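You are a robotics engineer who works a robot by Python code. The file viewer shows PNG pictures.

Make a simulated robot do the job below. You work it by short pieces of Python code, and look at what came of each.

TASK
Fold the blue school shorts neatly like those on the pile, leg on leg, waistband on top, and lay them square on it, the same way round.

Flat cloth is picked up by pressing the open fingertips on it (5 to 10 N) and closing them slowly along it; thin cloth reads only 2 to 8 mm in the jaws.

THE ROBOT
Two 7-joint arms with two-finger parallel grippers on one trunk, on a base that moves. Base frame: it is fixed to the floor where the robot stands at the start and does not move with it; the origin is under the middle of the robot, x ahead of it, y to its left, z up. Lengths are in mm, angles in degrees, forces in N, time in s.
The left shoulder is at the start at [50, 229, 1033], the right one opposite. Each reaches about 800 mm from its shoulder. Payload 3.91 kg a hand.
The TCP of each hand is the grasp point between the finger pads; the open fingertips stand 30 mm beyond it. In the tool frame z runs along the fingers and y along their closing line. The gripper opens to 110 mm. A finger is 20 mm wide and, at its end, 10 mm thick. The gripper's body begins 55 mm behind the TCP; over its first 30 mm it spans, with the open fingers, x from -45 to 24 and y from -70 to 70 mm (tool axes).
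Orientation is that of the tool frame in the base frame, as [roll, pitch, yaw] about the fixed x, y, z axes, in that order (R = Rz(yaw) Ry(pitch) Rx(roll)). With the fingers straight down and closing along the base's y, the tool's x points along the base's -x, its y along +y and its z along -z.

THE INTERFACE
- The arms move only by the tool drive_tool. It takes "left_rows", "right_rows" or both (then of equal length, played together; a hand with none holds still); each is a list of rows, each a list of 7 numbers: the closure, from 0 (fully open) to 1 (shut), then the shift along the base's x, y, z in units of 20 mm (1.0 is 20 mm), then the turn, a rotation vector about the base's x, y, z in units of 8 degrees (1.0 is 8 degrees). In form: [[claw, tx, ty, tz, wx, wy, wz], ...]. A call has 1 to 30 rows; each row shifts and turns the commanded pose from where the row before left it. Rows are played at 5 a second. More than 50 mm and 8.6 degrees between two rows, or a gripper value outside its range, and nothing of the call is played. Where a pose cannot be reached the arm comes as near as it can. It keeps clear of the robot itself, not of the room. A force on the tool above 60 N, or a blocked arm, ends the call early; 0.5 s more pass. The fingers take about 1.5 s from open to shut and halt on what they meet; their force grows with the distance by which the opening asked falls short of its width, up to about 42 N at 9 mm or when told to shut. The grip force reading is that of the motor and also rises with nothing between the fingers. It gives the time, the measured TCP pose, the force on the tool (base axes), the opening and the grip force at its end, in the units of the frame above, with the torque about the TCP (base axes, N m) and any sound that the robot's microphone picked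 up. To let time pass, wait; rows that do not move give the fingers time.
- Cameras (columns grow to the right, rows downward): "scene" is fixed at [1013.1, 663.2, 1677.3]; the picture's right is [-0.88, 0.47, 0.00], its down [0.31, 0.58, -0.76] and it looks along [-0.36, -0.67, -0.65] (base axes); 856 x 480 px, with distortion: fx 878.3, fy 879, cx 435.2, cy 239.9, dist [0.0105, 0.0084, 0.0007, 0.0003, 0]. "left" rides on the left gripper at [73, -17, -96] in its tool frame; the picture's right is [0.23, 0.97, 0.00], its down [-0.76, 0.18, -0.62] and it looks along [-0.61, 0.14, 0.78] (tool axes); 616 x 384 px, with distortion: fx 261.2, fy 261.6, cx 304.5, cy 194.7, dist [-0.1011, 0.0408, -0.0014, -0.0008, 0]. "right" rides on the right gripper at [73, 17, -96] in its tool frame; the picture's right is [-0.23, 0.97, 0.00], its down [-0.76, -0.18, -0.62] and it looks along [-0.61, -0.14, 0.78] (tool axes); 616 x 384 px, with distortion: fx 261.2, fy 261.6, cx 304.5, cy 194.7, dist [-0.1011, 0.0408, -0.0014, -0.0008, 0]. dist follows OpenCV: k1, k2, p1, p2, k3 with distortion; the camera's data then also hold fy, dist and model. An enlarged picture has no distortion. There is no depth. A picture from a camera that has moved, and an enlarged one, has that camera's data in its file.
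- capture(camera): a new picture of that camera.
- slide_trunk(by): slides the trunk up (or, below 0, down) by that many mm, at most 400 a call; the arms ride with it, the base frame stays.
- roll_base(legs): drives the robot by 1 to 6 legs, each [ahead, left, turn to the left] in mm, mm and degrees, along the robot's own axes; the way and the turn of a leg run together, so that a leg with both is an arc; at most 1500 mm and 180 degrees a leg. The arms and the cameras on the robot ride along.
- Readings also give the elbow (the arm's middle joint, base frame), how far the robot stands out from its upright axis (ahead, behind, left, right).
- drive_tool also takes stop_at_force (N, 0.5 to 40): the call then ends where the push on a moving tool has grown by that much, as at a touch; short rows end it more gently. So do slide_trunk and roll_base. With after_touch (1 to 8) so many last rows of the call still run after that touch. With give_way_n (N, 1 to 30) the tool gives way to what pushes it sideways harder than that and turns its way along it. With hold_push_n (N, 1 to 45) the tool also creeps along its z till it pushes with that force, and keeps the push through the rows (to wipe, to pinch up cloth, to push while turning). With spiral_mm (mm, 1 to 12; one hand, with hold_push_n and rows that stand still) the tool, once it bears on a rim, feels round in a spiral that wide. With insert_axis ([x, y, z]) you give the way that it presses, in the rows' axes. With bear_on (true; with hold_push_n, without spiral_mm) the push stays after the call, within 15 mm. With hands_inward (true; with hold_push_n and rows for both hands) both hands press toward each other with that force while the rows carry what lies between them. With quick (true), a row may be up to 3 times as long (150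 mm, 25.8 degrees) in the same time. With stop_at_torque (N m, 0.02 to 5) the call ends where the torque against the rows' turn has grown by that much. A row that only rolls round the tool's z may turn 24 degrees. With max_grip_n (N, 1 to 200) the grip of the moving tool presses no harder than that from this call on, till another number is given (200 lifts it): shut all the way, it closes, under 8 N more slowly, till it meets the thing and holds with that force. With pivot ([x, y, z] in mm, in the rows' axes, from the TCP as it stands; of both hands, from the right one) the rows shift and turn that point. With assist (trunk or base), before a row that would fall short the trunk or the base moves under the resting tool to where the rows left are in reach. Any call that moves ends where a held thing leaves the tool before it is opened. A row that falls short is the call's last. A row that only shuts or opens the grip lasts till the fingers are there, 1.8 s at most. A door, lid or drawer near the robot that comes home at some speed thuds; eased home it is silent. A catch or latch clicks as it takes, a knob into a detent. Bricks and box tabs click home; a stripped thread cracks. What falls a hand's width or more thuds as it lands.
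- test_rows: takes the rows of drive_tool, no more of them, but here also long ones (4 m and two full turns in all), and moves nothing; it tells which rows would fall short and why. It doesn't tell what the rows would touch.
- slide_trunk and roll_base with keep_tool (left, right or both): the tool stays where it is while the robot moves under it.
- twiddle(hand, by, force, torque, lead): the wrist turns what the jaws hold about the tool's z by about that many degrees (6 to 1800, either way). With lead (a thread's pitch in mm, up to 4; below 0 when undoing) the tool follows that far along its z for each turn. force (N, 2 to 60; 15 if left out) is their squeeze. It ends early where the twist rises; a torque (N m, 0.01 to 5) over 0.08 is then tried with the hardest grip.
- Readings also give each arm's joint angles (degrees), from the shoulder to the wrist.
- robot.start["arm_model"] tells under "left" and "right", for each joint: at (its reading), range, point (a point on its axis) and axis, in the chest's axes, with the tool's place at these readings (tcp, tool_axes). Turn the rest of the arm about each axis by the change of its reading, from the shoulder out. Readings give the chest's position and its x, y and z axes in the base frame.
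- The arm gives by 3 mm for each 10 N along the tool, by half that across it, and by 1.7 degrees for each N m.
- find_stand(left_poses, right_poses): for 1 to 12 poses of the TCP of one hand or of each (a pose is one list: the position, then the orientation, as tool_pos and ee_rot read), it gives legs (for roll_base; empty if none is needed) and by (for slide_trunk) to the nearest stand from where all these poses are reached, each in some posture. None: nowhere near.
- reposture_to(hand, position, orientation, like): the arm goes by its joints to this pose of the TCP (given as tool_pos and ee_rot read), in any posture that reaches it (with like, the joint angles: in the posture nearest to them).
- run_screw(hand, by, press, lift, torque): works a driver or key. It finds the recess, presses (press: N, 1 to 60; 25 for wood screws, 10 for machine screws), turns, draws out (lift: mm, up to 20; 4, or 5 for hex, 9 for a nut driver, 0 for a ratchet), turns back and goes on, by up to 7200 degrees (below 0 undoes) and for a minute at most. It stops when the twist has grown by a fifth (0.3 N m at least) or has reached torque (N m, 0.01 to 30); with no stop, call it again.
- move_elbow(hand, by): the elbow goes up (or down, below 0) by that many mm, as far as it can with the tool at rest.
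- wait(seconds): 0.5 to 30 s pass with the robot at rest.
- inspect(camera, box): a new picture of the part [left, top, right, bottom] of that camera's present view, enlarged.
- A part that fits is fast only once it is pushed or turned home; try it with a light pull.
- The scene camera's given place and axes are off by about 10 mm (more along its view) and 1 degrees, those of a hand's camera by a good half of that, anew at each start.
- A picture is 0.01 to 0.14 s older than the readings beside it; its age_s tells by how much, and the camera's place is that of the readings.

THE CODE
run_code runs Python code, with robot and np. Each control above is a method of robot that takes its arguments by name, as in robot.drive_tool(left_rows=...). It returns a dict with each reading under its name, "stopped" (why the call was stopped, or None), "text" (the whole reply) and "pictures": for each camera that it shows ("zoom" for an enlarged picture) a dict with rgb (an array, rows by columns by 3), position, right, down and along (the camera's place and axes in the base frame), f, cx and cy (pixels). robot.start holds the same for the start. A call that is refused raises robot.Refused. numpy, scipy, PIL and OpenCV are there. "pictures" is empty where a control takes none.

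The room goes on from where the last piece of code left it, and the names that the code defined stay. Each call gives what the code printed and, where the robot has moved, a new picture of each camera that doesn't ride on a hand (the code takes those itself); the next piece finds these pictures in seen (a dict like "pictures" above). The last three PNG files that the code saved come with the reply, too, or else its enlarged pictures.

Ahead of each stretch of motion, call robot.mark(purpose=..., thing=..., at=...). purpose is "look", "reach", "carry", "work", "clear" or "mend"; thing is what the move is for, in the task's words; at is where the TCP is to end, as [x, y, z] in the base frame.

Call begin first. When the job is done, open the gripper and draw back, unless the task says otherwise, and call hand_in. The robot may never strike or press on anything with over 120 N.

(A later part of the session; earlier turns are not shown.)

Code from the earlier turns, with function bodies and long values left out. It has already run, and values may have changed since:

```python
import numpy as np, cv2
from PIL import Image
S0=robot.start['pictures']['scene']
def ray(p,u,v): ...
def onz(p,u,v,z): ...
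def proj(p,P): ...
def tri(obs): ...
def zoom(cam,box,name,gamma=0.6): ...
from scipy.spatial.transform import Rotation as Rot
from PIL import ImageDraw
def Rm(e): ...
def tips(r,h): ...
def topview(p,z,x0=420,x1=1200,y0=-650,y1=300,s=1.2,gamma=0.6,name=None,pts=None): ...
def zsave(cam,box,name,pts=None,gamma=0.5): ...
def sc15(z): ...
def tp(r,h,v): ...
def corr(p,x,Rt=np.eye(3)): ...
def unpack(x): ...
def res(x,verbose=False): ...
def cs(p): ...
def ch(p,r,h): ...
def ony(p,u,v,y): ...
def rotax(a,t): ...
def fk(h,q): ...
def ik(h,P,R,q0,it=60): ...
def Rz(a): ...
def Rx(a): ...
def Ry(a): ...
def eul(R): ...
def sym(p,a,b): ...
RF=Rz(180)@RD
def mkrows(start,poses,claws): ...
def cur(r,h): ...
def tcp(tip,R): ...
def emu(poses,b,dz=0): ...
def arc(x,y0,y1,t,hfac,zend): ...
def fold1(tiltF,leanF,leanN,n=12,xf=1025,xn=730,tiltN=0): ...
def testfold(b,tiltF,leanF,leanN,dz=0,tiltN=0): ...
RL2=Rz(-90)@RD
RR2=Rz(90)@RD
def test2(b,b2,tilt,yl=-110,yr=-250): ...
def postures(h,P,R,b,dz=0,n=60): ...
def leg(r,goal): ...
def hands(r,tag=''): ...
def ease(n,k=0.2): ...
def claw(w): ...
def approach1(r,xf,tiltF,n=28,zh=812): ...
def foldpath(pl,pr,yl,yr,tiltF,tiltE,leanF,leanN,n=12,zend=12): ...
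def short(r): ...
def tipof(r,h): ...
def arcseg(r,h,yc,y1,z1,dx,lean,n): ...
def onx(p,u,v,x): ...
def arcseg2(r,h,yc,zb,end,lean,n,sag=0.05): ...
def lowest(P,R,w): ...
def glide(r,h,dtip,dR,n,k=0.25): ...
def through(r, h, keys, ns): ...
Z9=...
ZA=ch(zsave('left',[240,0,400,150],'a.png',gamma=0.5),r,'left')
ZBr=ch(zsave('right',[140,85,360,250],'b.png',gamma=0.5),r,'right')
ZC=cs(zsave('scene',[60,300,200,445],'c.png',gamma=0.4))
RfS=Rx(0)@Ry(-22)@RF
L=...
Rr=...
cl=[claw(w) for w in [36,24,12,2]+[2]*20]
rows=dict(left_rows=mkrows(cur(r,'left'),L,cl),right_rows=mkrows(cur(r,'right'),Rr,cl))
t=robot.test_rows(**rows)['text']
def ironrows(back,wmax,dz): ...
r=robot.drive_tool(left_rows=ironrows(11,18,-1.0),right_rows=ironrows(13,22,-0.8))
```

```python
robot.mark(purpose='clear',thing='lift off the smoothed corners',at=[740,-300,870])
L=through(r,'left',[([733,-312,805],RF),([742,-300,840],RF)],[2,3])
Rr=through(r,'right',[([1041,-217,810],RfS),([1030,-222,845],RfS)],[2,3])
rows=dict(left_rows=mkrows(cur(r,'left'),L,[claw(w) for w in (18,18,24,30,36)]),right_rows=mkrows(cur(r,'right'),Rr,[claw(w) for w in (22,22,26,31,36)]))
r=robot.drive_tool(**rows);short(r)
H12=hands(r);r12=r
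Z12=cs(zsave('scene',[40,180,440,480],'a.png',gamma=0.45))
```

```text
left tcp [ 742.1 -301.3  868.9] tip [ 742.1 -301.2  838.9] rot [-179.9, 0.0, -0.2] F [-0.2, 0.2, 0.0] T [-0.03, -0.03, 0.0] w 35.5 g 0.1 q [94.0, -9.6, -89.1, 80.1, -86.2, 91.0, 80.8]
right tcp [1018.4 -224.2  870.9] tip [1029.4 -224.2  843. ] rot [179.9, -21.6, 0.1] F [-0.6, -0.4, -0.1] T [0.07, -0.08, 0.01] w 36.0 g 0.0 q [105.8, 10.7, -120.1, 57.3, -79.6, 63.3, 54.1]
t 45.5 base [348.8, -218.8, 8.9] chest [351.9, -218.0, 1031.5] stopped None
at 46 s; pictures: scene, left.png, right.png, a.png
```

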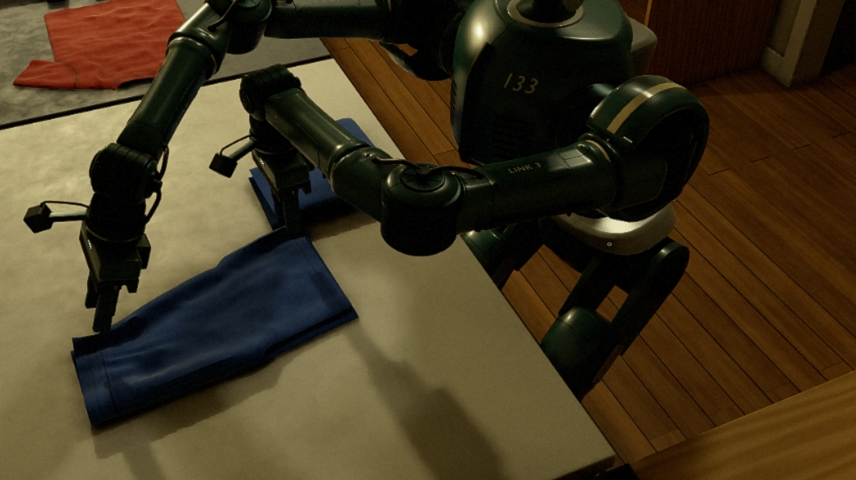

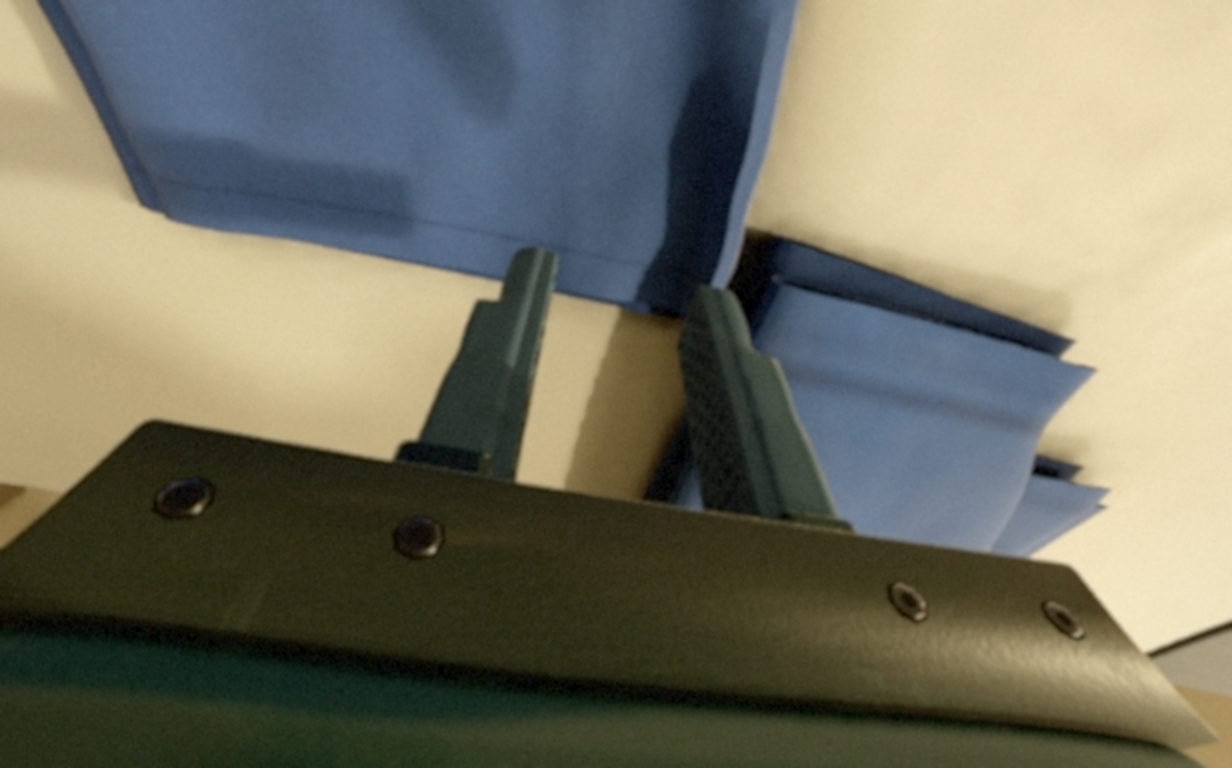

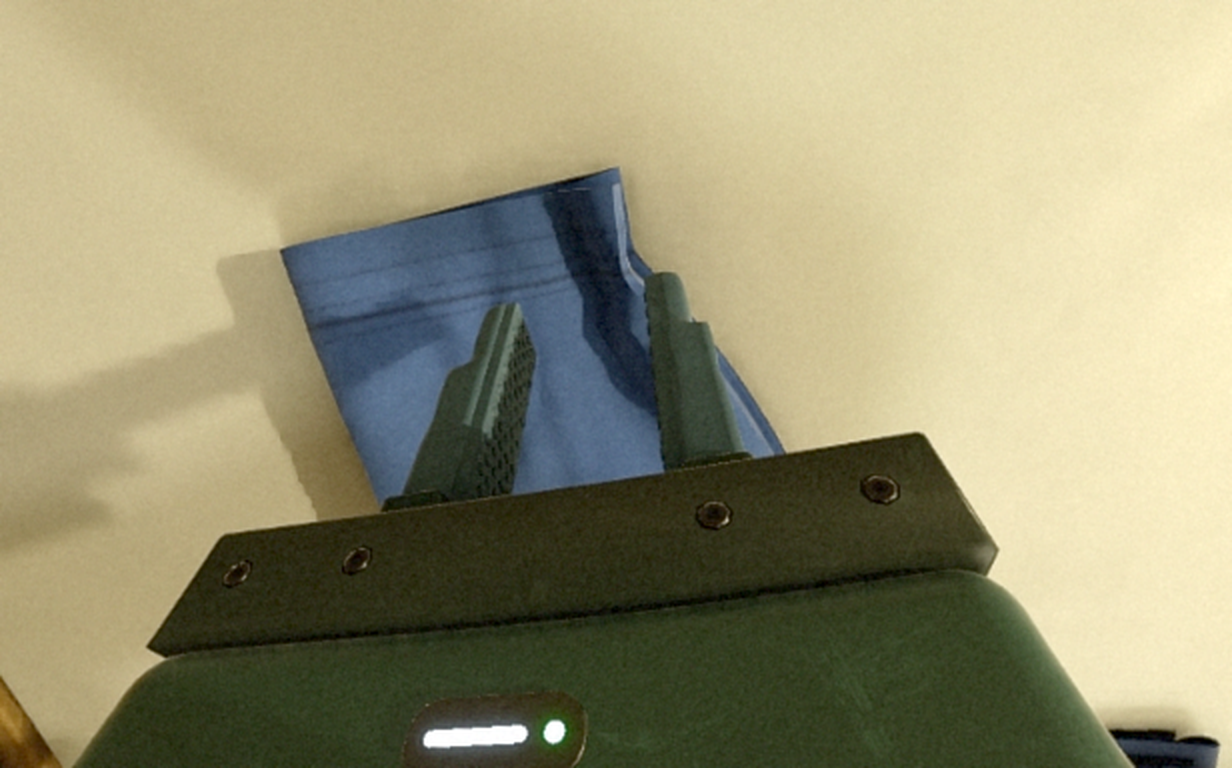

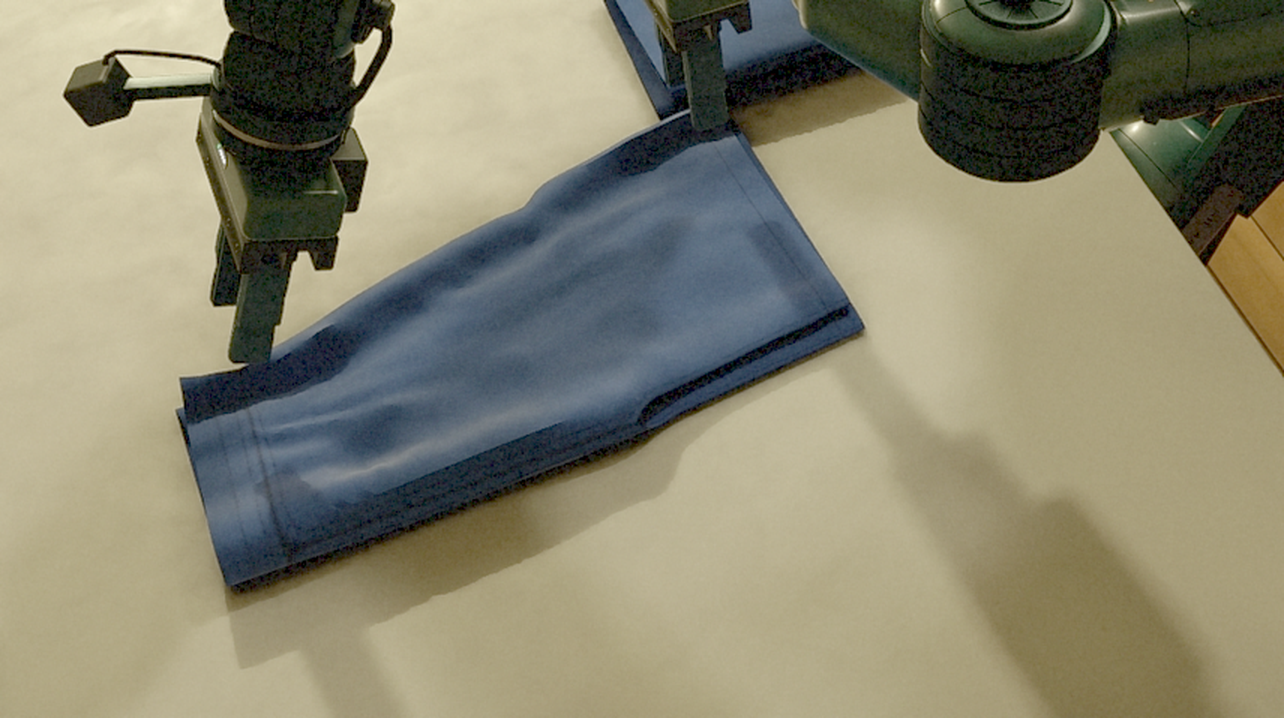

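```python
ZBr=ch(zsave('right',[120,65,400,260],'b.png',gamma=0.5),r,'right')
ZC=cs(zsave('scene',[60,300,200,445],'c.png',gamma=0.4))
topview(cs(seen['scene']),795,x0=500,x1=1120,y0=-600,y1=20,s=1.7,name='top.png',gamma=0.5)
```

```text
at 46 s; pictures: b.png, c.png, top.png
```

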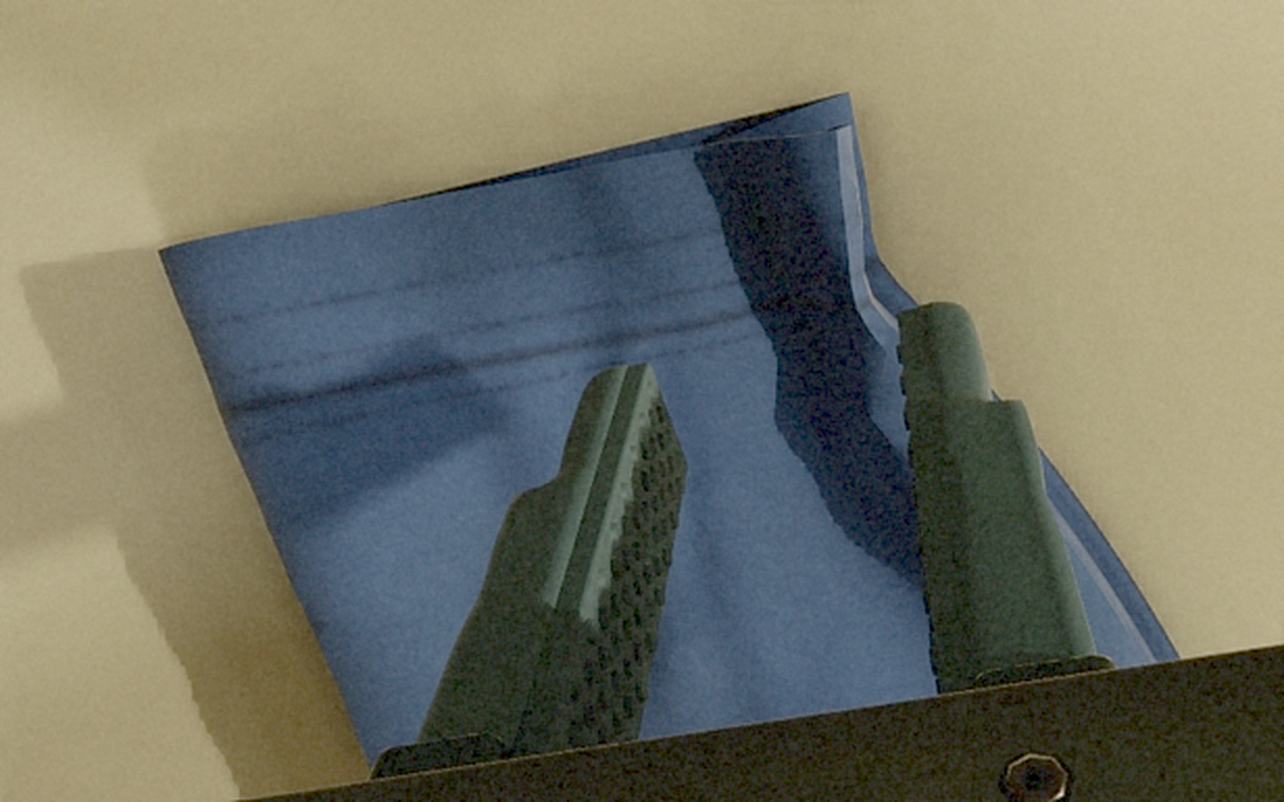

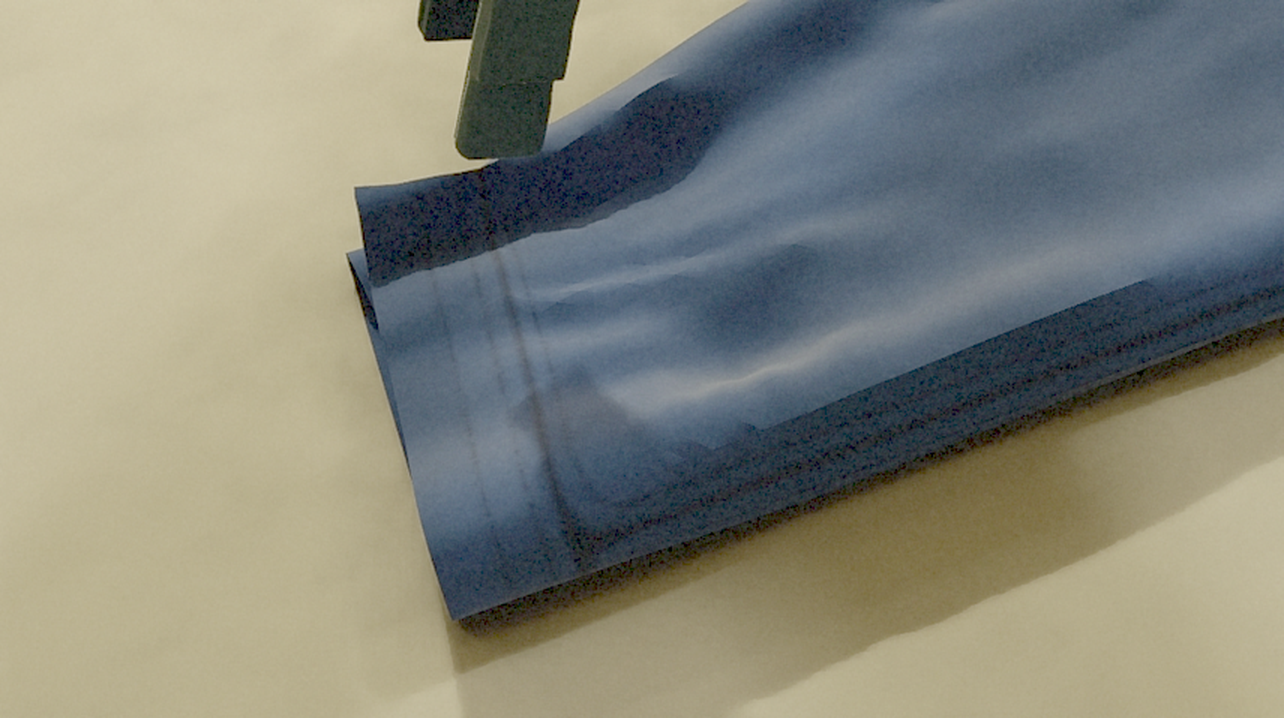

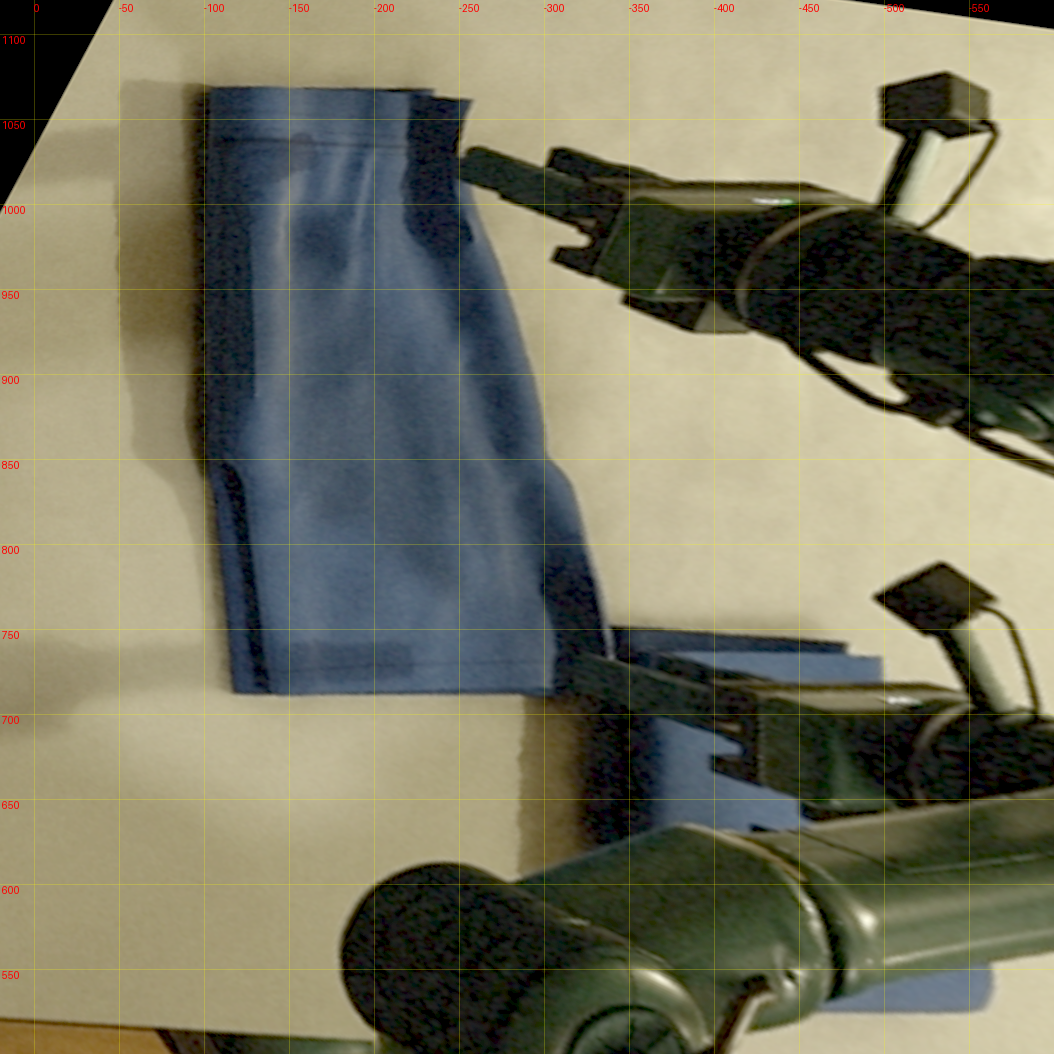

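```python
print('waist top corner',tri([(ZC,355,187),(ZBr,848,126)]))
print('waist lower corner',tri([(ZC,346,253),(ZBr,849,93)]))
print('waist fold',tri([(ZC,452,618),(ZBr,160,251)]))
print('hem inner low',tri([(Z12,864,327),(H12['left'],140/2,207/2)]))
print('hem inner top',tri([(Z12,850,303),(H12['left'],166/2,215/2)]))
print('crotch',onz(Z12,640,415,797).round(),'notch',onz(Z12,526,206,798).round())
# pile unchanged?
now=robot.capture(camera='scene')['pictures']['scene']['rgb'].astype(float)
a=S0['rgb'][165:230,240:275].astype(float);b=now[165:230,240:275]
Image.fromarray(np.hstack([a,b]).astype(np.uint8)).resize((700,650),Image.BICUBIC).save('a.png')
```

```text
waist top corner (array([1064.4, -239.5,  812.9]), [3.9, 3.9])
waist lower corner (array([1072. , -239.8,  790.9]), [3.6, 3.6])
waist fold (array([1072.1, -102.1,  797.9]), [3.5, 3.5])
hem inner low (array([ 708.6, -129.9,  780.1]), [1.4, 1.4])
hem inner top (array([ 711. , -144.3,  787.3]), [1.9, 1.9])
crotch [ 847. -113.  797.] notch [ 851. -299.  798.]
at 46 s; pictures: a.png
```

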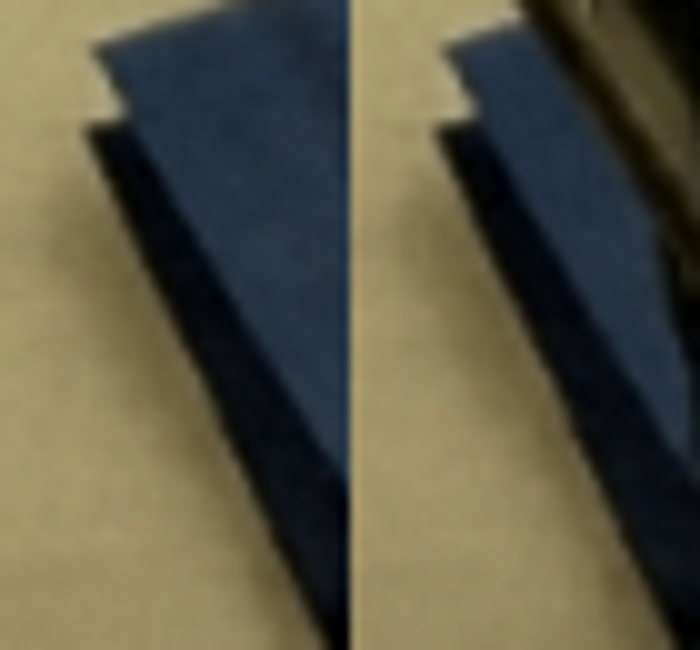

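```python
def overlay(box,name,r,hs=('left','right'),extra=()):
    z=cs(zsave('scene',box,name,gamma=0.4));im=Image.open(name);d=ImageDraw.Draw(im)
    for h in hs:
        for P in tips(r,h):
            u,v=proj(z,P);d.ellipse([u-2,v-2,u+2,v+2],fill='red')
    for P in extra:
        u,v=proj(z,P);d.ellipse([u-3,v-3,u+3,v+3],fill='yellow')
    im.save(name);return z
Za=overlay([240,170,340,250],'a.png',r)
Zb=overlay([50,270,150,350],'b.png',r)
print([ (P.round(),proj(Za,P).round()) for P in tips(r,'left')])
print([ (P.round(),proj(Zb,P).round()) for P in tips(r,'right')])
```

```text
[(array([ 732., -283.,  839.]), array([696., 496.])), (array([ 752., -284.,  839.]), array([578., 534.])), (array([ 752., -274.,  839.]), array([600., 571.])), (array([ 732., -273.,  839.]), array([719., 532.])), (array([ 732., -319.,  839.]), array([616., 370.])), (array([ 752., -319.,  839.]), array([500., 406.])), (array([ 752., -329.,  839.]), array([478., 371.])), (array([ 732., -329.,  839.]), array([594., 335.]))]
[(array([1020., -206.,  839.]), array([683., 537.])), (array([1039., -206.,  847.]), array([535., 547.])), (array([1039., -196.,  847.]), array([551., 595.])), (array([1020., -196.,  839.]), array([700., 584.])), (array([1020., -242.,  839.]), array([626., 372.])), (array([1039., -242.,  847.]), array([480., 380.])), (array([1039., -252.,  847.]), array([465., 335.])), (array([1020., -252.,  839.]), array([610., 327.]))]
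at 46 s; pictures: a.png, b.png
```

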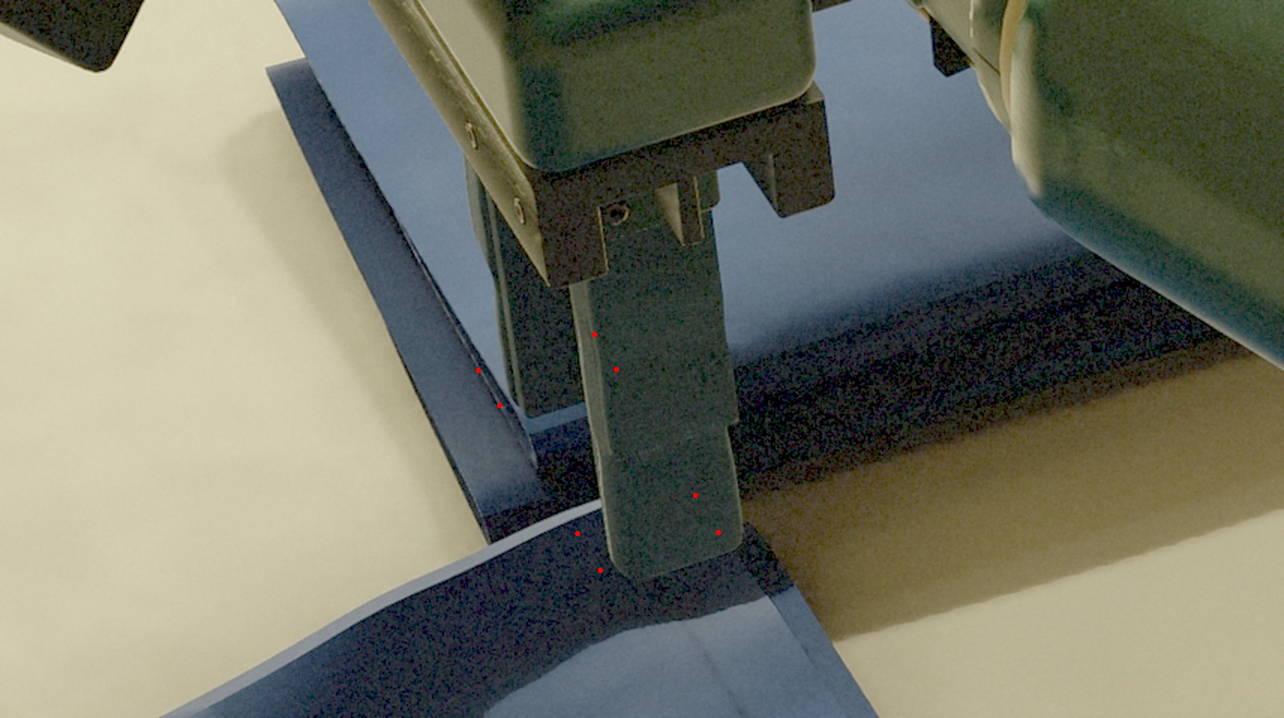

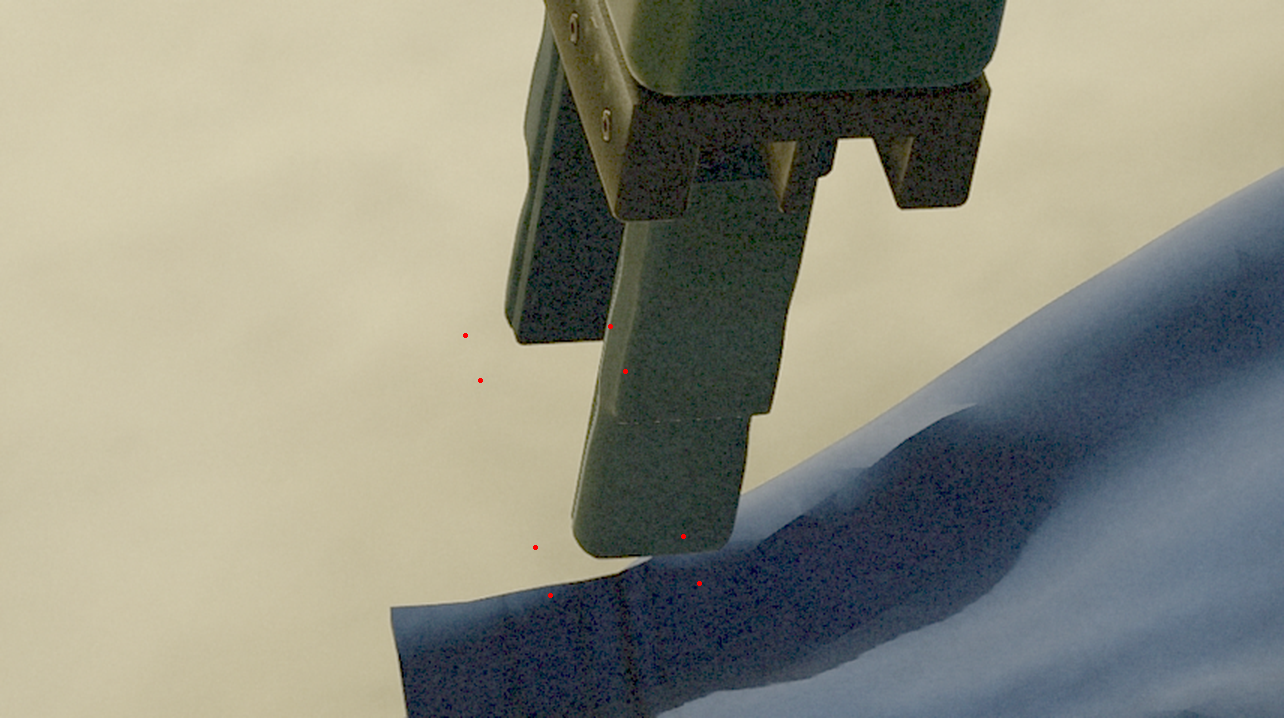

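```python
def curve(r,h,ctrl,Re,n,k=0.2):
    P,R=cur(r,h);T=P+30*R[:,2];C_=[T]+[np.array(c,float) for c in ctrl]
    rv=Rot.from_matrix(Re@R.T).as_rotvec();ps=[]
    for s in ease(n,k):
        Q=list(C_)
        while len(Q)>1: Q=[a*(1-s)+b*s for a,b in zip(Q[:-1],Q[1:])]
        Rn=Rot.from_rotvec(rv*s).as_matrix()@R;ps.append((tcp(Q[0],Rn),Rn))
    return ps
n=16
L=curve(r,'left',[[750,-170,860],[850,-135,860],[860,-140,822]],RL2,n)
Rr=curve(r,'right',[[1000,-270,870],[880,-285,860],[860,-268,822]],RR2,n)
cl=[claw(min(62,36+4*(i+1))) for i in range(n)]
rows=dict(left_rows=mkrows(cur(r,'left'),L,cl),right_rows=mkrows(cur(r,'right'),Rr,cl))
print([round(max(np.linalg.norm(np.array(x)[:,4:],axis=1))*8,1) for x in rows.values()])
t=robot.test_rows(**rows)['text'];print(t)
if 'every row' in t:
    robot.mark(purpose='reach',thing='cross-fold line of the blue shorts',at=[860,-140,815])
    r=robot.drive_tool(**rows);short(r)
    H13=hands(r);r13=r
    Z13=cs(zsave('scene',[40,180,440,480],'a.png',gamma=0.45))
```

```text
[np.float64(6.9), np.float64(7.1)]
every row is in reach
left tcp [ 860.  -139.8  851.8] tip [ 859.9 -139.9  821.8] rot [-179.9, 0.1, 90.0] F [-0.2, 0.2, 0.2] T [-0.03, -0.03, 0.0] w 62.5 g 0.1 q [92.7, 8.9, -92.4, 71.7, -86.8, 88.9, 143.9]
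right tcp [ 861.  -267.3  851.3] tip [ 861.  -267.3  821.3] rot [-180.0, 0.0, -90.1] F [0.1, -0.1, -0.3] T [0.02, 0.01, 0.0] w 63.0 g 0.1 q [116.3, 24.1, -126.3, 90.7, -64.3, 67.1, 152.4]
t 49.2 base [348.8, -218.8, 8.9] chest [352.0, -218.0, 1032.4] stopped None
at 49 s; pictures: scene, left.png, right.png, a.png
```

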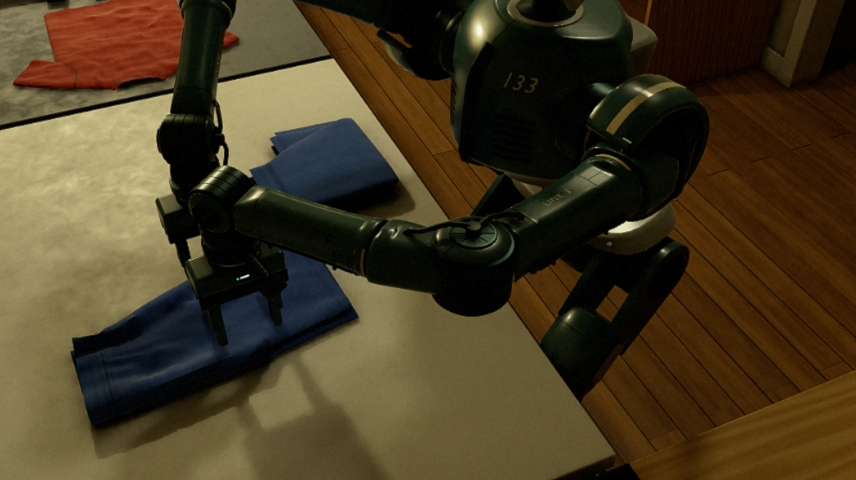

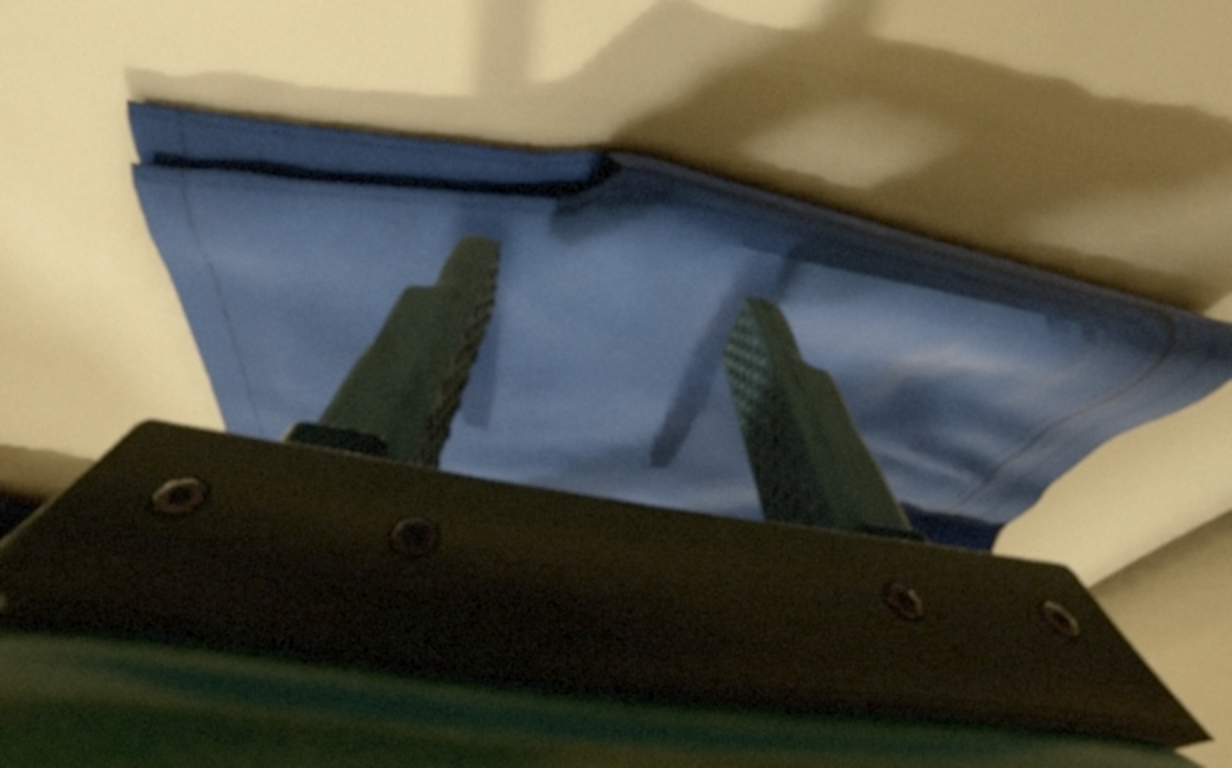

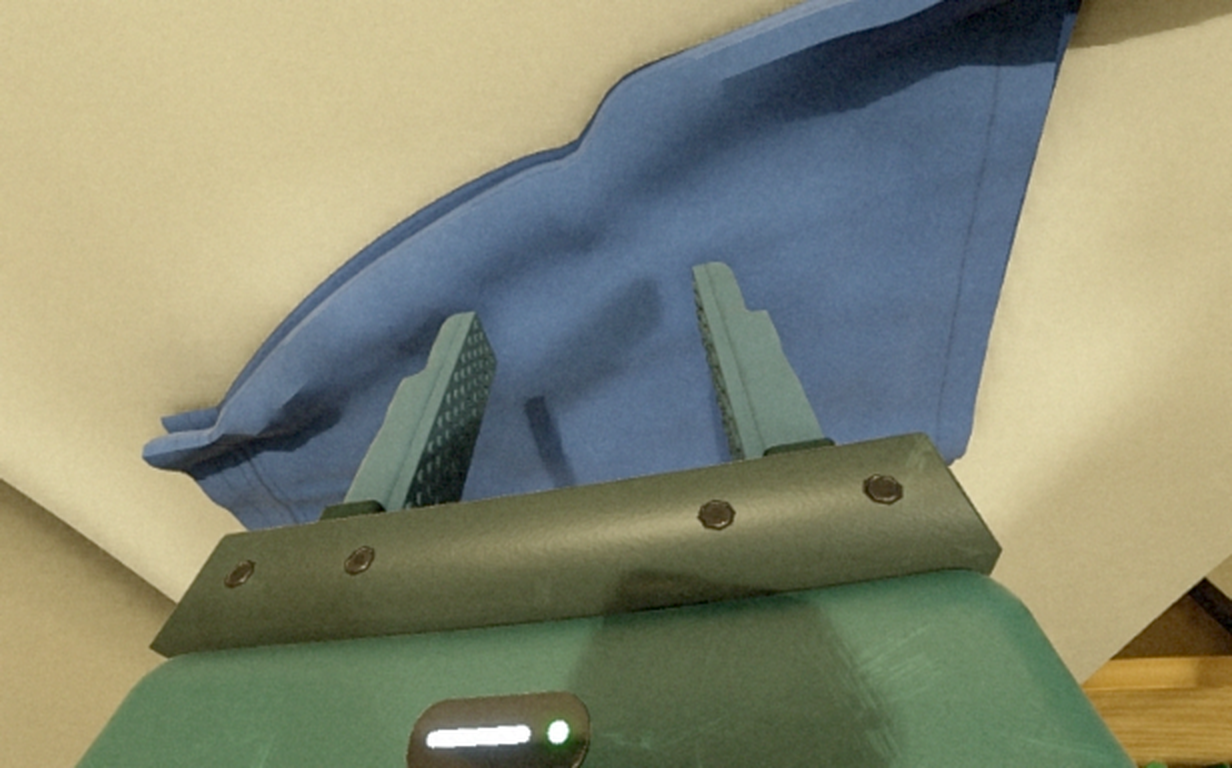

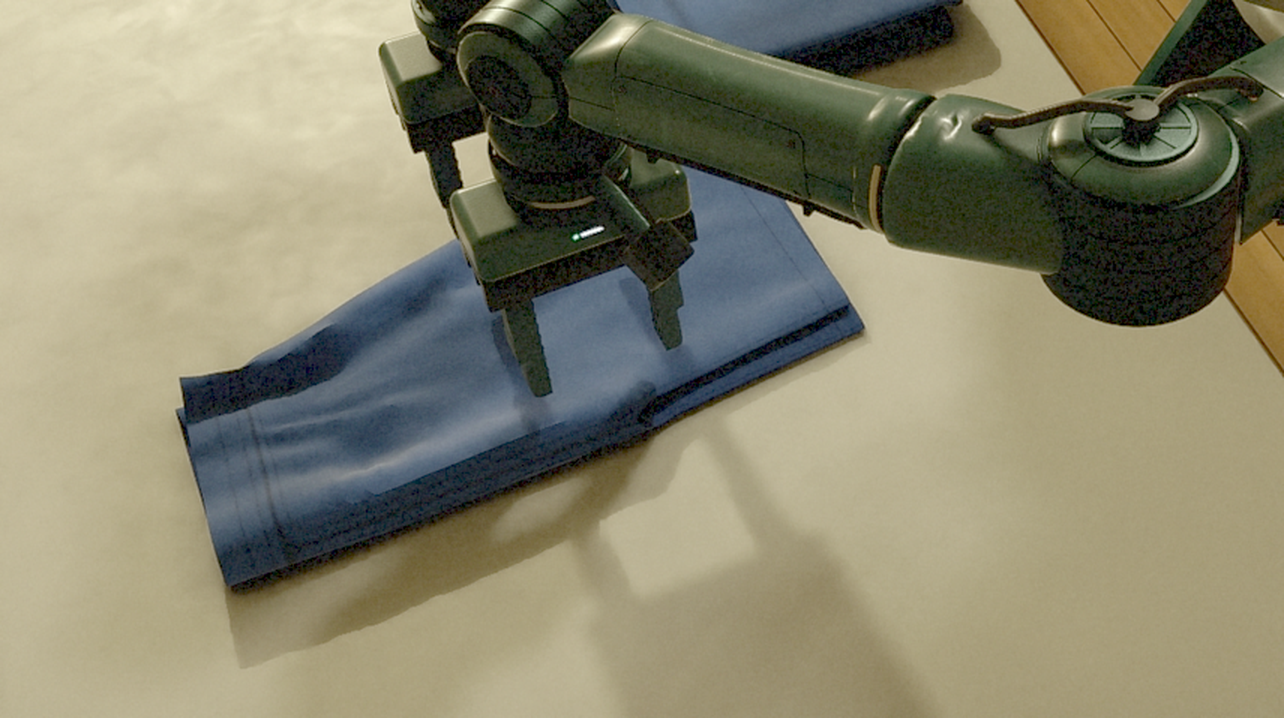

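```python
pts=tips(r,'left')+tips(r,'right')
a=topview(H13['left'],792,x0=680,x1=1100,y0=-360,y1=-60,s=2,pts=pts,gamma=0.6)
b=topview(H13['right'],792,x0=680,x1=1100,y0=-360,y1=-60,s=2,pts=pts,gamma=0.6)
Image.fromarray(np.hstack([np.array(a),np.array(b)])).save('top.png')
b0=r['robot x, y, heading']
def asif(poses,b):
    # poses as they would be from stand b, moved to the present stand
    M=Rz(b0[2]-b[2]);return [(M@(np.array(P)-[b[0],b[1],0])+[b0[0],b0[1],0],M@R) for P,R in poses]
def testlay(b2,tilt,yl=-380,yr=-508):
    out={}
    for h,R2,y,y0 in (('left',RL2,yl,-140),('right',RR2,yr,-268)):
        Rt=Ry(-tilt)@R2;Rh=Ry(-40)@R2
        ps=[(tcp([860,y0,790],R2),R2),(tcp([860,y0,920],R2),R2),(tcp([860,y0,1020],Ry(-20)@R2),Ry(-20)@R2)]
        ps+=asif([(tcp([720,y,1020],Rh),Rh),(tcp([700,y,950],Rh),Rh),(tcp([640,y,880],Rt),Rt),(tcp([565,y,828],Rt),Rt),(tcp([565,y,828],Rt)-50*Rt[:,2],Rt)],b2)
        out[h+'_rows']=mkrows(cur(r,h),ps,[0.9]*30)
    return robot.test_rows(**out)['text']
for b2,t in [((50,-444,0),45),((30,-444,0),55),((0,-444,0),55),((0,-444,0),65),((-30,-444,0),65),((-30,-444,0),75),((20,-444,0),65)]:
    print(b2,t,testlay(b2,t)[:450])
```

```text
(50, -444, 0) 45 every row is in reach
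(30, -444, 0) 55 every row is in reach
(0, -444, 0) 55 every row is in reach
(0, -444, 0) 65 left hand would fall short: row 7, 8 (row 7: joint 5, 7 at its end (1 is at the shoulder); short by 92.0 mm and 0.0 degrees; another posture of the arm reaches the last pose; with assist the robot looks for a place from which the rows are in reach)
right hand would fall short: row 7, 8 (row 7: joint 5, 7 at its end (1 is at the shoulder); short by 88.0 mm and 0.0 degrees; another posture of the arm reaches the last pose; with assist the robot loo
(-30, -444, 0) 65 left hand would fall short: row 7, 8 (row 7: joint 5, 7 at its end (1 is at the shoulder); short by 77.0 mm and 1.0 degrees; another posture of the arm reaches the last pose; with assist the robot looks for a place from which the rows are in reach)
right hand would fall short: row 7, 8 (row 7: joint 5, 7 at its end (1 is at the shoulder); short by 70.0 mm and 1.0 degrees; another posture of the arm reaches the last pose; with assist the robot loo
(-30, -444, 0) 75 left hand would fall short: row 6, 7, 8 (row 6: joint 5, 7 at its end (1 is at the shoulder); short by 24.0 mm and 8.0 degrees; another posture of the arm reaches the last pose; with assist the robot looks for a place from which the rows are in reach)
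right hand would fall short: row 6, 7, 8 (row 6: joint 5, 7 at its end (1 is at the shoulder); short by 23.0 mm and 7.0 degrees; another posture of the arm reaches the last pose; with assist the rob
(20, -444, 0) 65 left hand would fall short: row 6, 7, 8 (row 6: joint 5, 7 at its end (1 is at the shoulder); short by 4.0 mm and 1.0 degrees; another posture of the arm reaches the last pose; with assist the robot looks for a place from which the rows are in reach)
right hand would fall short: row 7, 8 (row 7: joint 5, 7 at its end (1 is at the shoulder); short by 93.0 mm and 1.0 degrees; another posture of the arm reaches the last pose; with assist the robot l
at 49 s; pictures: scene, top.png
```

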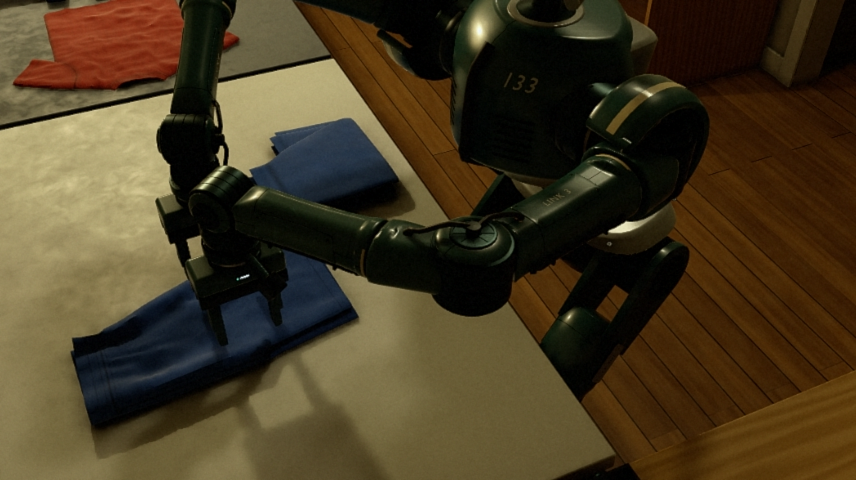

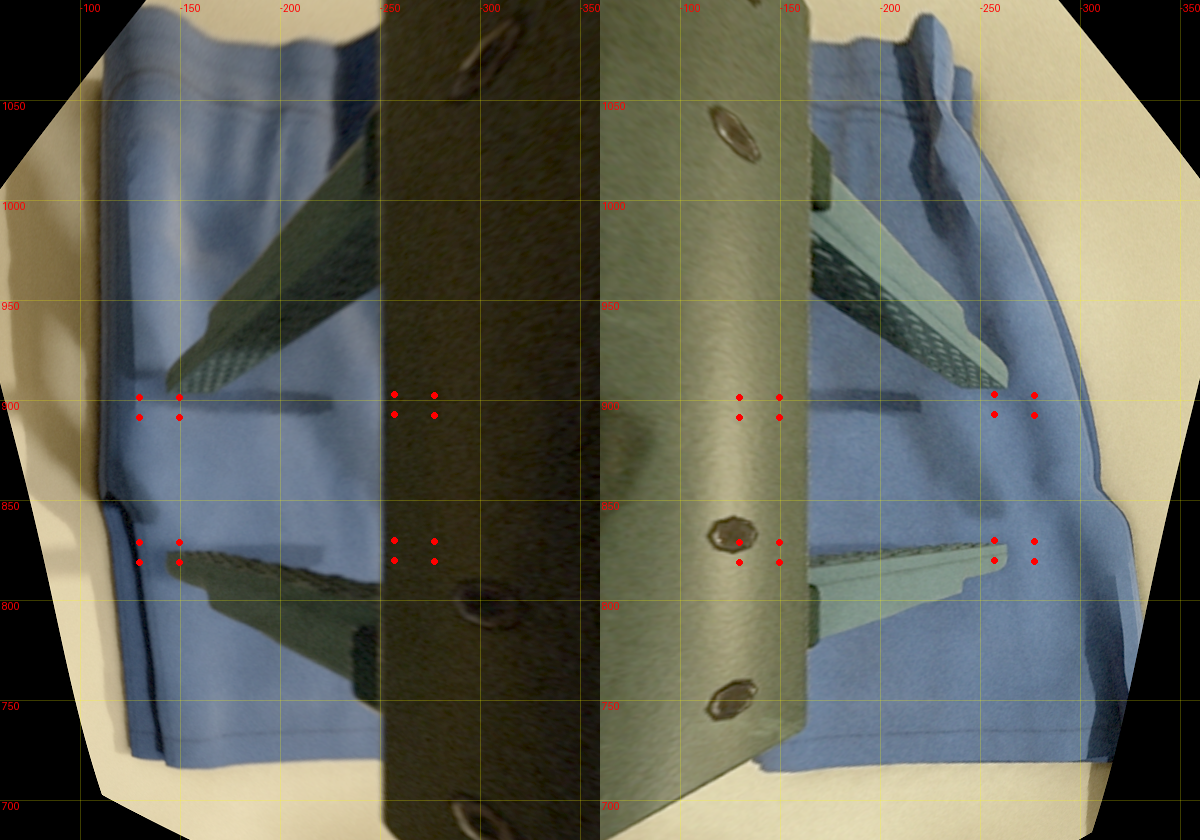

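```python
L=through(r,'left',[([862,-145,806],RL2),([862,-145,789],RL2)],[2,3])
Rr=through(r,'right',[([862,-273,806],RR2),([862,-273,789],RR2)],[2,3])
c=claw(63)
r=robot.drive_tool(left_rows=mkrows(cur(r,'left'),L,[c]*5),right_rows=mkrows(cur(r,'right'),Rr,[c]*5));short(r)
r=robot.drive_tool(left_rows=[[c,0,0,0,0,0,0]]*6,right_rows=[[c,0,0,0,0,0,0]]*6,hold_push_n=8);short(r)
H14=hands(r)
```

```text
left tcp [ 862.  -145.1  818.5] tip [ 862.  -145.2  788.5] rot [-180.0, 0.1, 89.9] F [-0.4, 0.2, 0.5] T [-0.02, -0.04, 0.0] w 62.5 g 0.1 q [89.6, 7.7, -94.0, 70.4, -88.8, 86.0, 143.7]
right tcp [ 861.3 -273.2  819.1] tip [ 861.3 -273.2  789.1] rot [-180.0, 0.0, -89.6] F [-0.3, -0.2, 0.1] T [0.03, -0.04, 0.01] w 63.0 g 0.0 q [114.0, 23.8, -129.1, 91.1, -65.9, 62.9, 152.1]
t 50.5 base [348.8, -218.8, 8.9] chest [352.0, -218.0, 1032.2] stopped None
left tcp [ 861.7 -145.2  814.9] tip [ 861.9 -145.3  784.9] rot [179.7, 0.1, 89.9] F [-0.3, 1.0, 7.9] T [-0.01, -0.05, -0.01] w 62.5 g 0.1 q [89.2, 7.7, -94.3, 70.4, -89.3, 85.4, 143.8]
right tcp [ 861.3 -272.9  815.2] tip [ 861.4 -272.9  785.2] rot [-179.9, 0.0, -89.6] F [-1.7, -1.3, 8.0] T [-0.02, -0.02, 0.02] w 63.0 g 0.1 q [113.4, 23.6, -129.2, 90.8, -66.2, 62.4, 152.2]
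t 51.9 base [348.8, -218.8, 8.9] chest [351.1, -217.9, 1032.3] stopped None
at 52 s; pictures: scene, left.png, right.png
```

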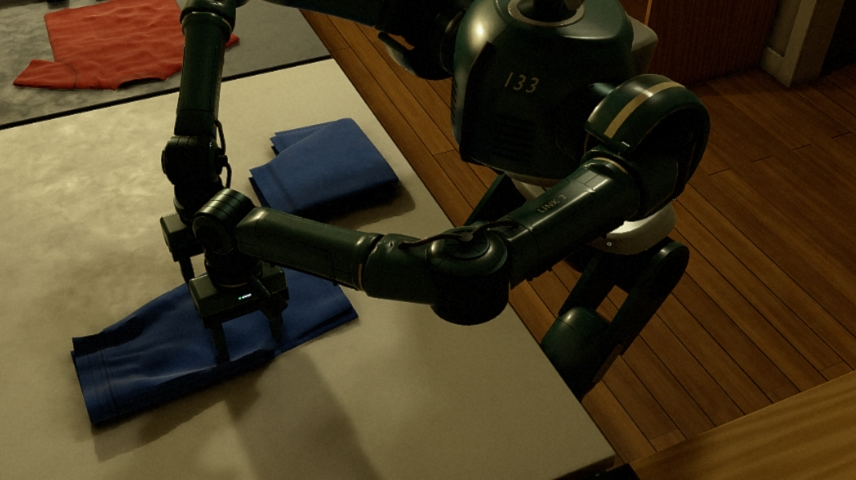

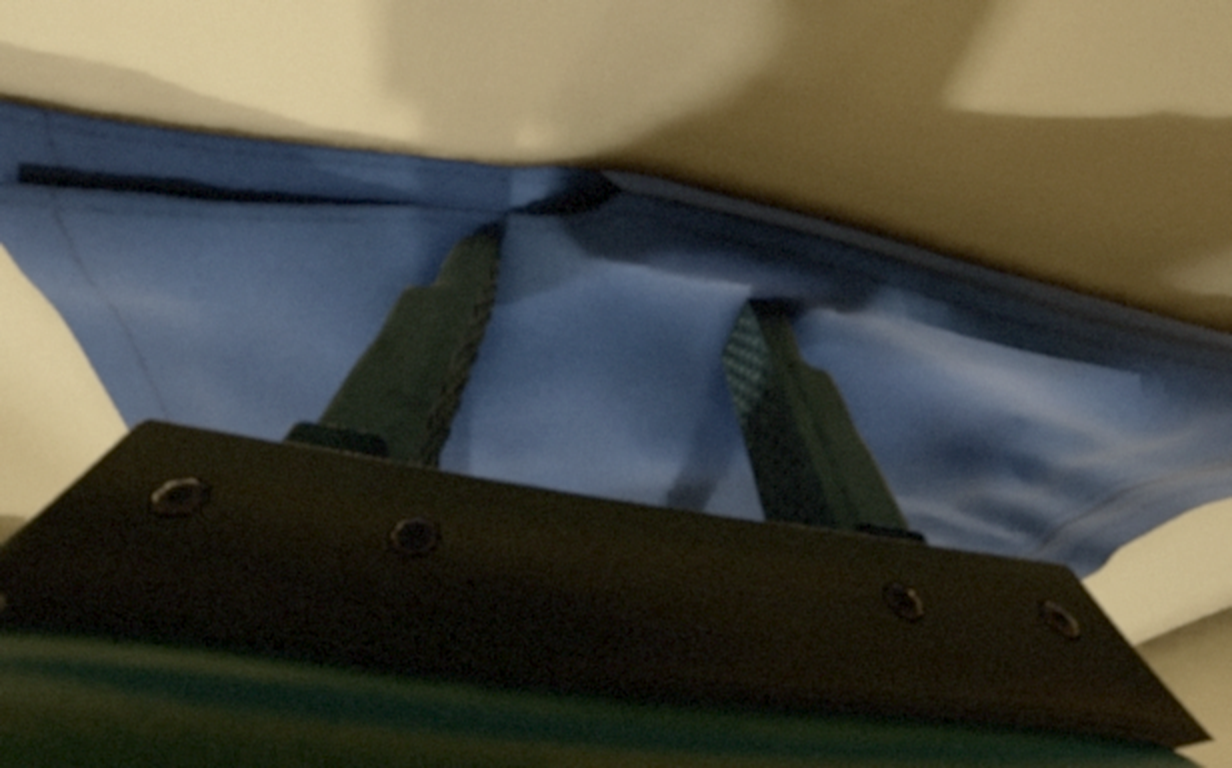

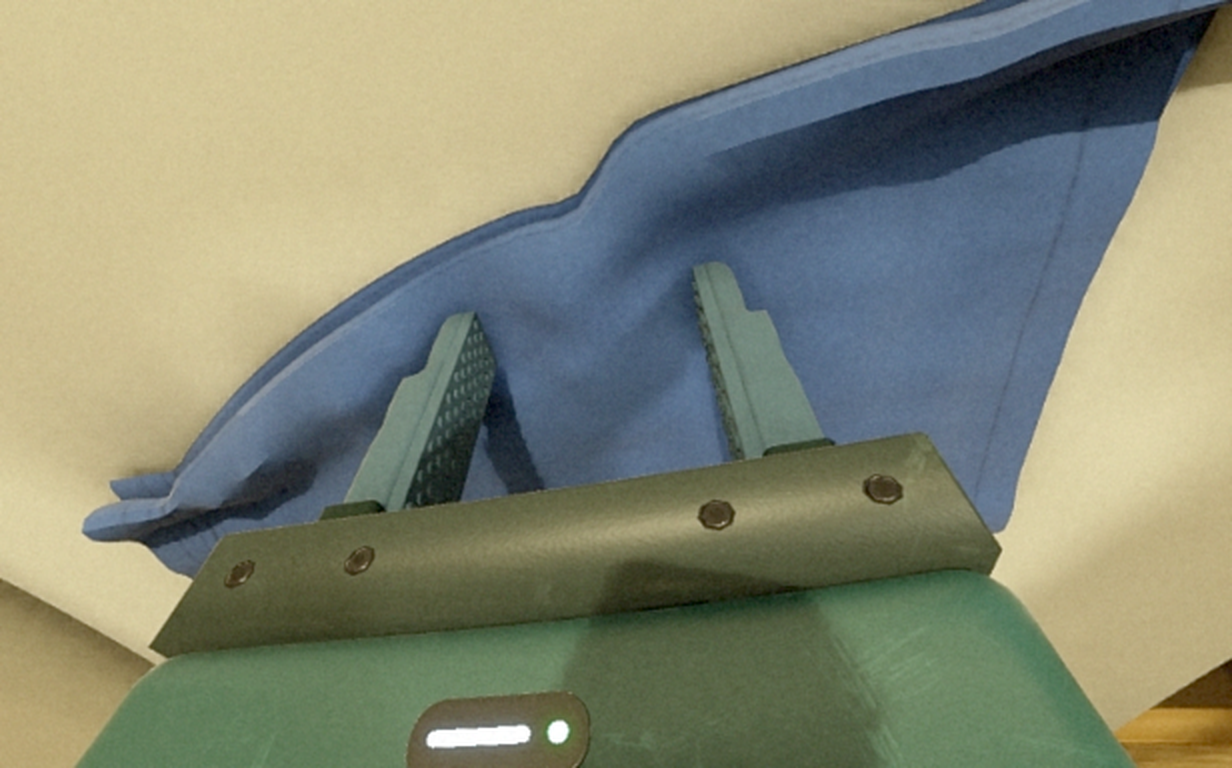

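```python
robot.mark(purpose='work',thing='pinch up the cross fold of the blue shorts',at=[862,-145,815])
ws=[57,51,45,39,33,27,21,15,9,0,0,0]
rows=[[claw(w),0,0,0,0,0,0] for w in ws]
r=robot.drive_tool(left_rows=rows,right_rows=rows,hold_push_n=8);short(r)
H15=hands(r);r15=r
Z15=cs(zsave('scene',[40,180,440,480],'a.png',gamma=0.45))
```

```text
left tcp [ 860.8 -145.9  815.2] tip [ 861.1 -146.1  785.2] rot [179.5, 0.3, 89.8] F [-1.3, -0.3, 9.3] T [-0.09, -0.01, 0.0] w 7.0 g 24.7 q [89.3, 8.0, -94.2, 71.0, -89.4, 85.2, 144.0]
right tcp [ 862.8 -271.9  817.2] tip [ 863.  -271.7  787.2] rot [-179.6, 0.3, -89.7] F [0.7, 1.6, 7.5] T [0.11, -0.09, 0.0] w 8.5 g 23.5 q [113.5, 23.7, -129.1, 90.7, -66.3, 62.3, 152.2]
t 56.5 base [348.8, -218.8, 8.9] chest [351.0, -217.9, 1032.3] stopped None
at 57 s; pictures: scene, left.png, right.png, a.png
```

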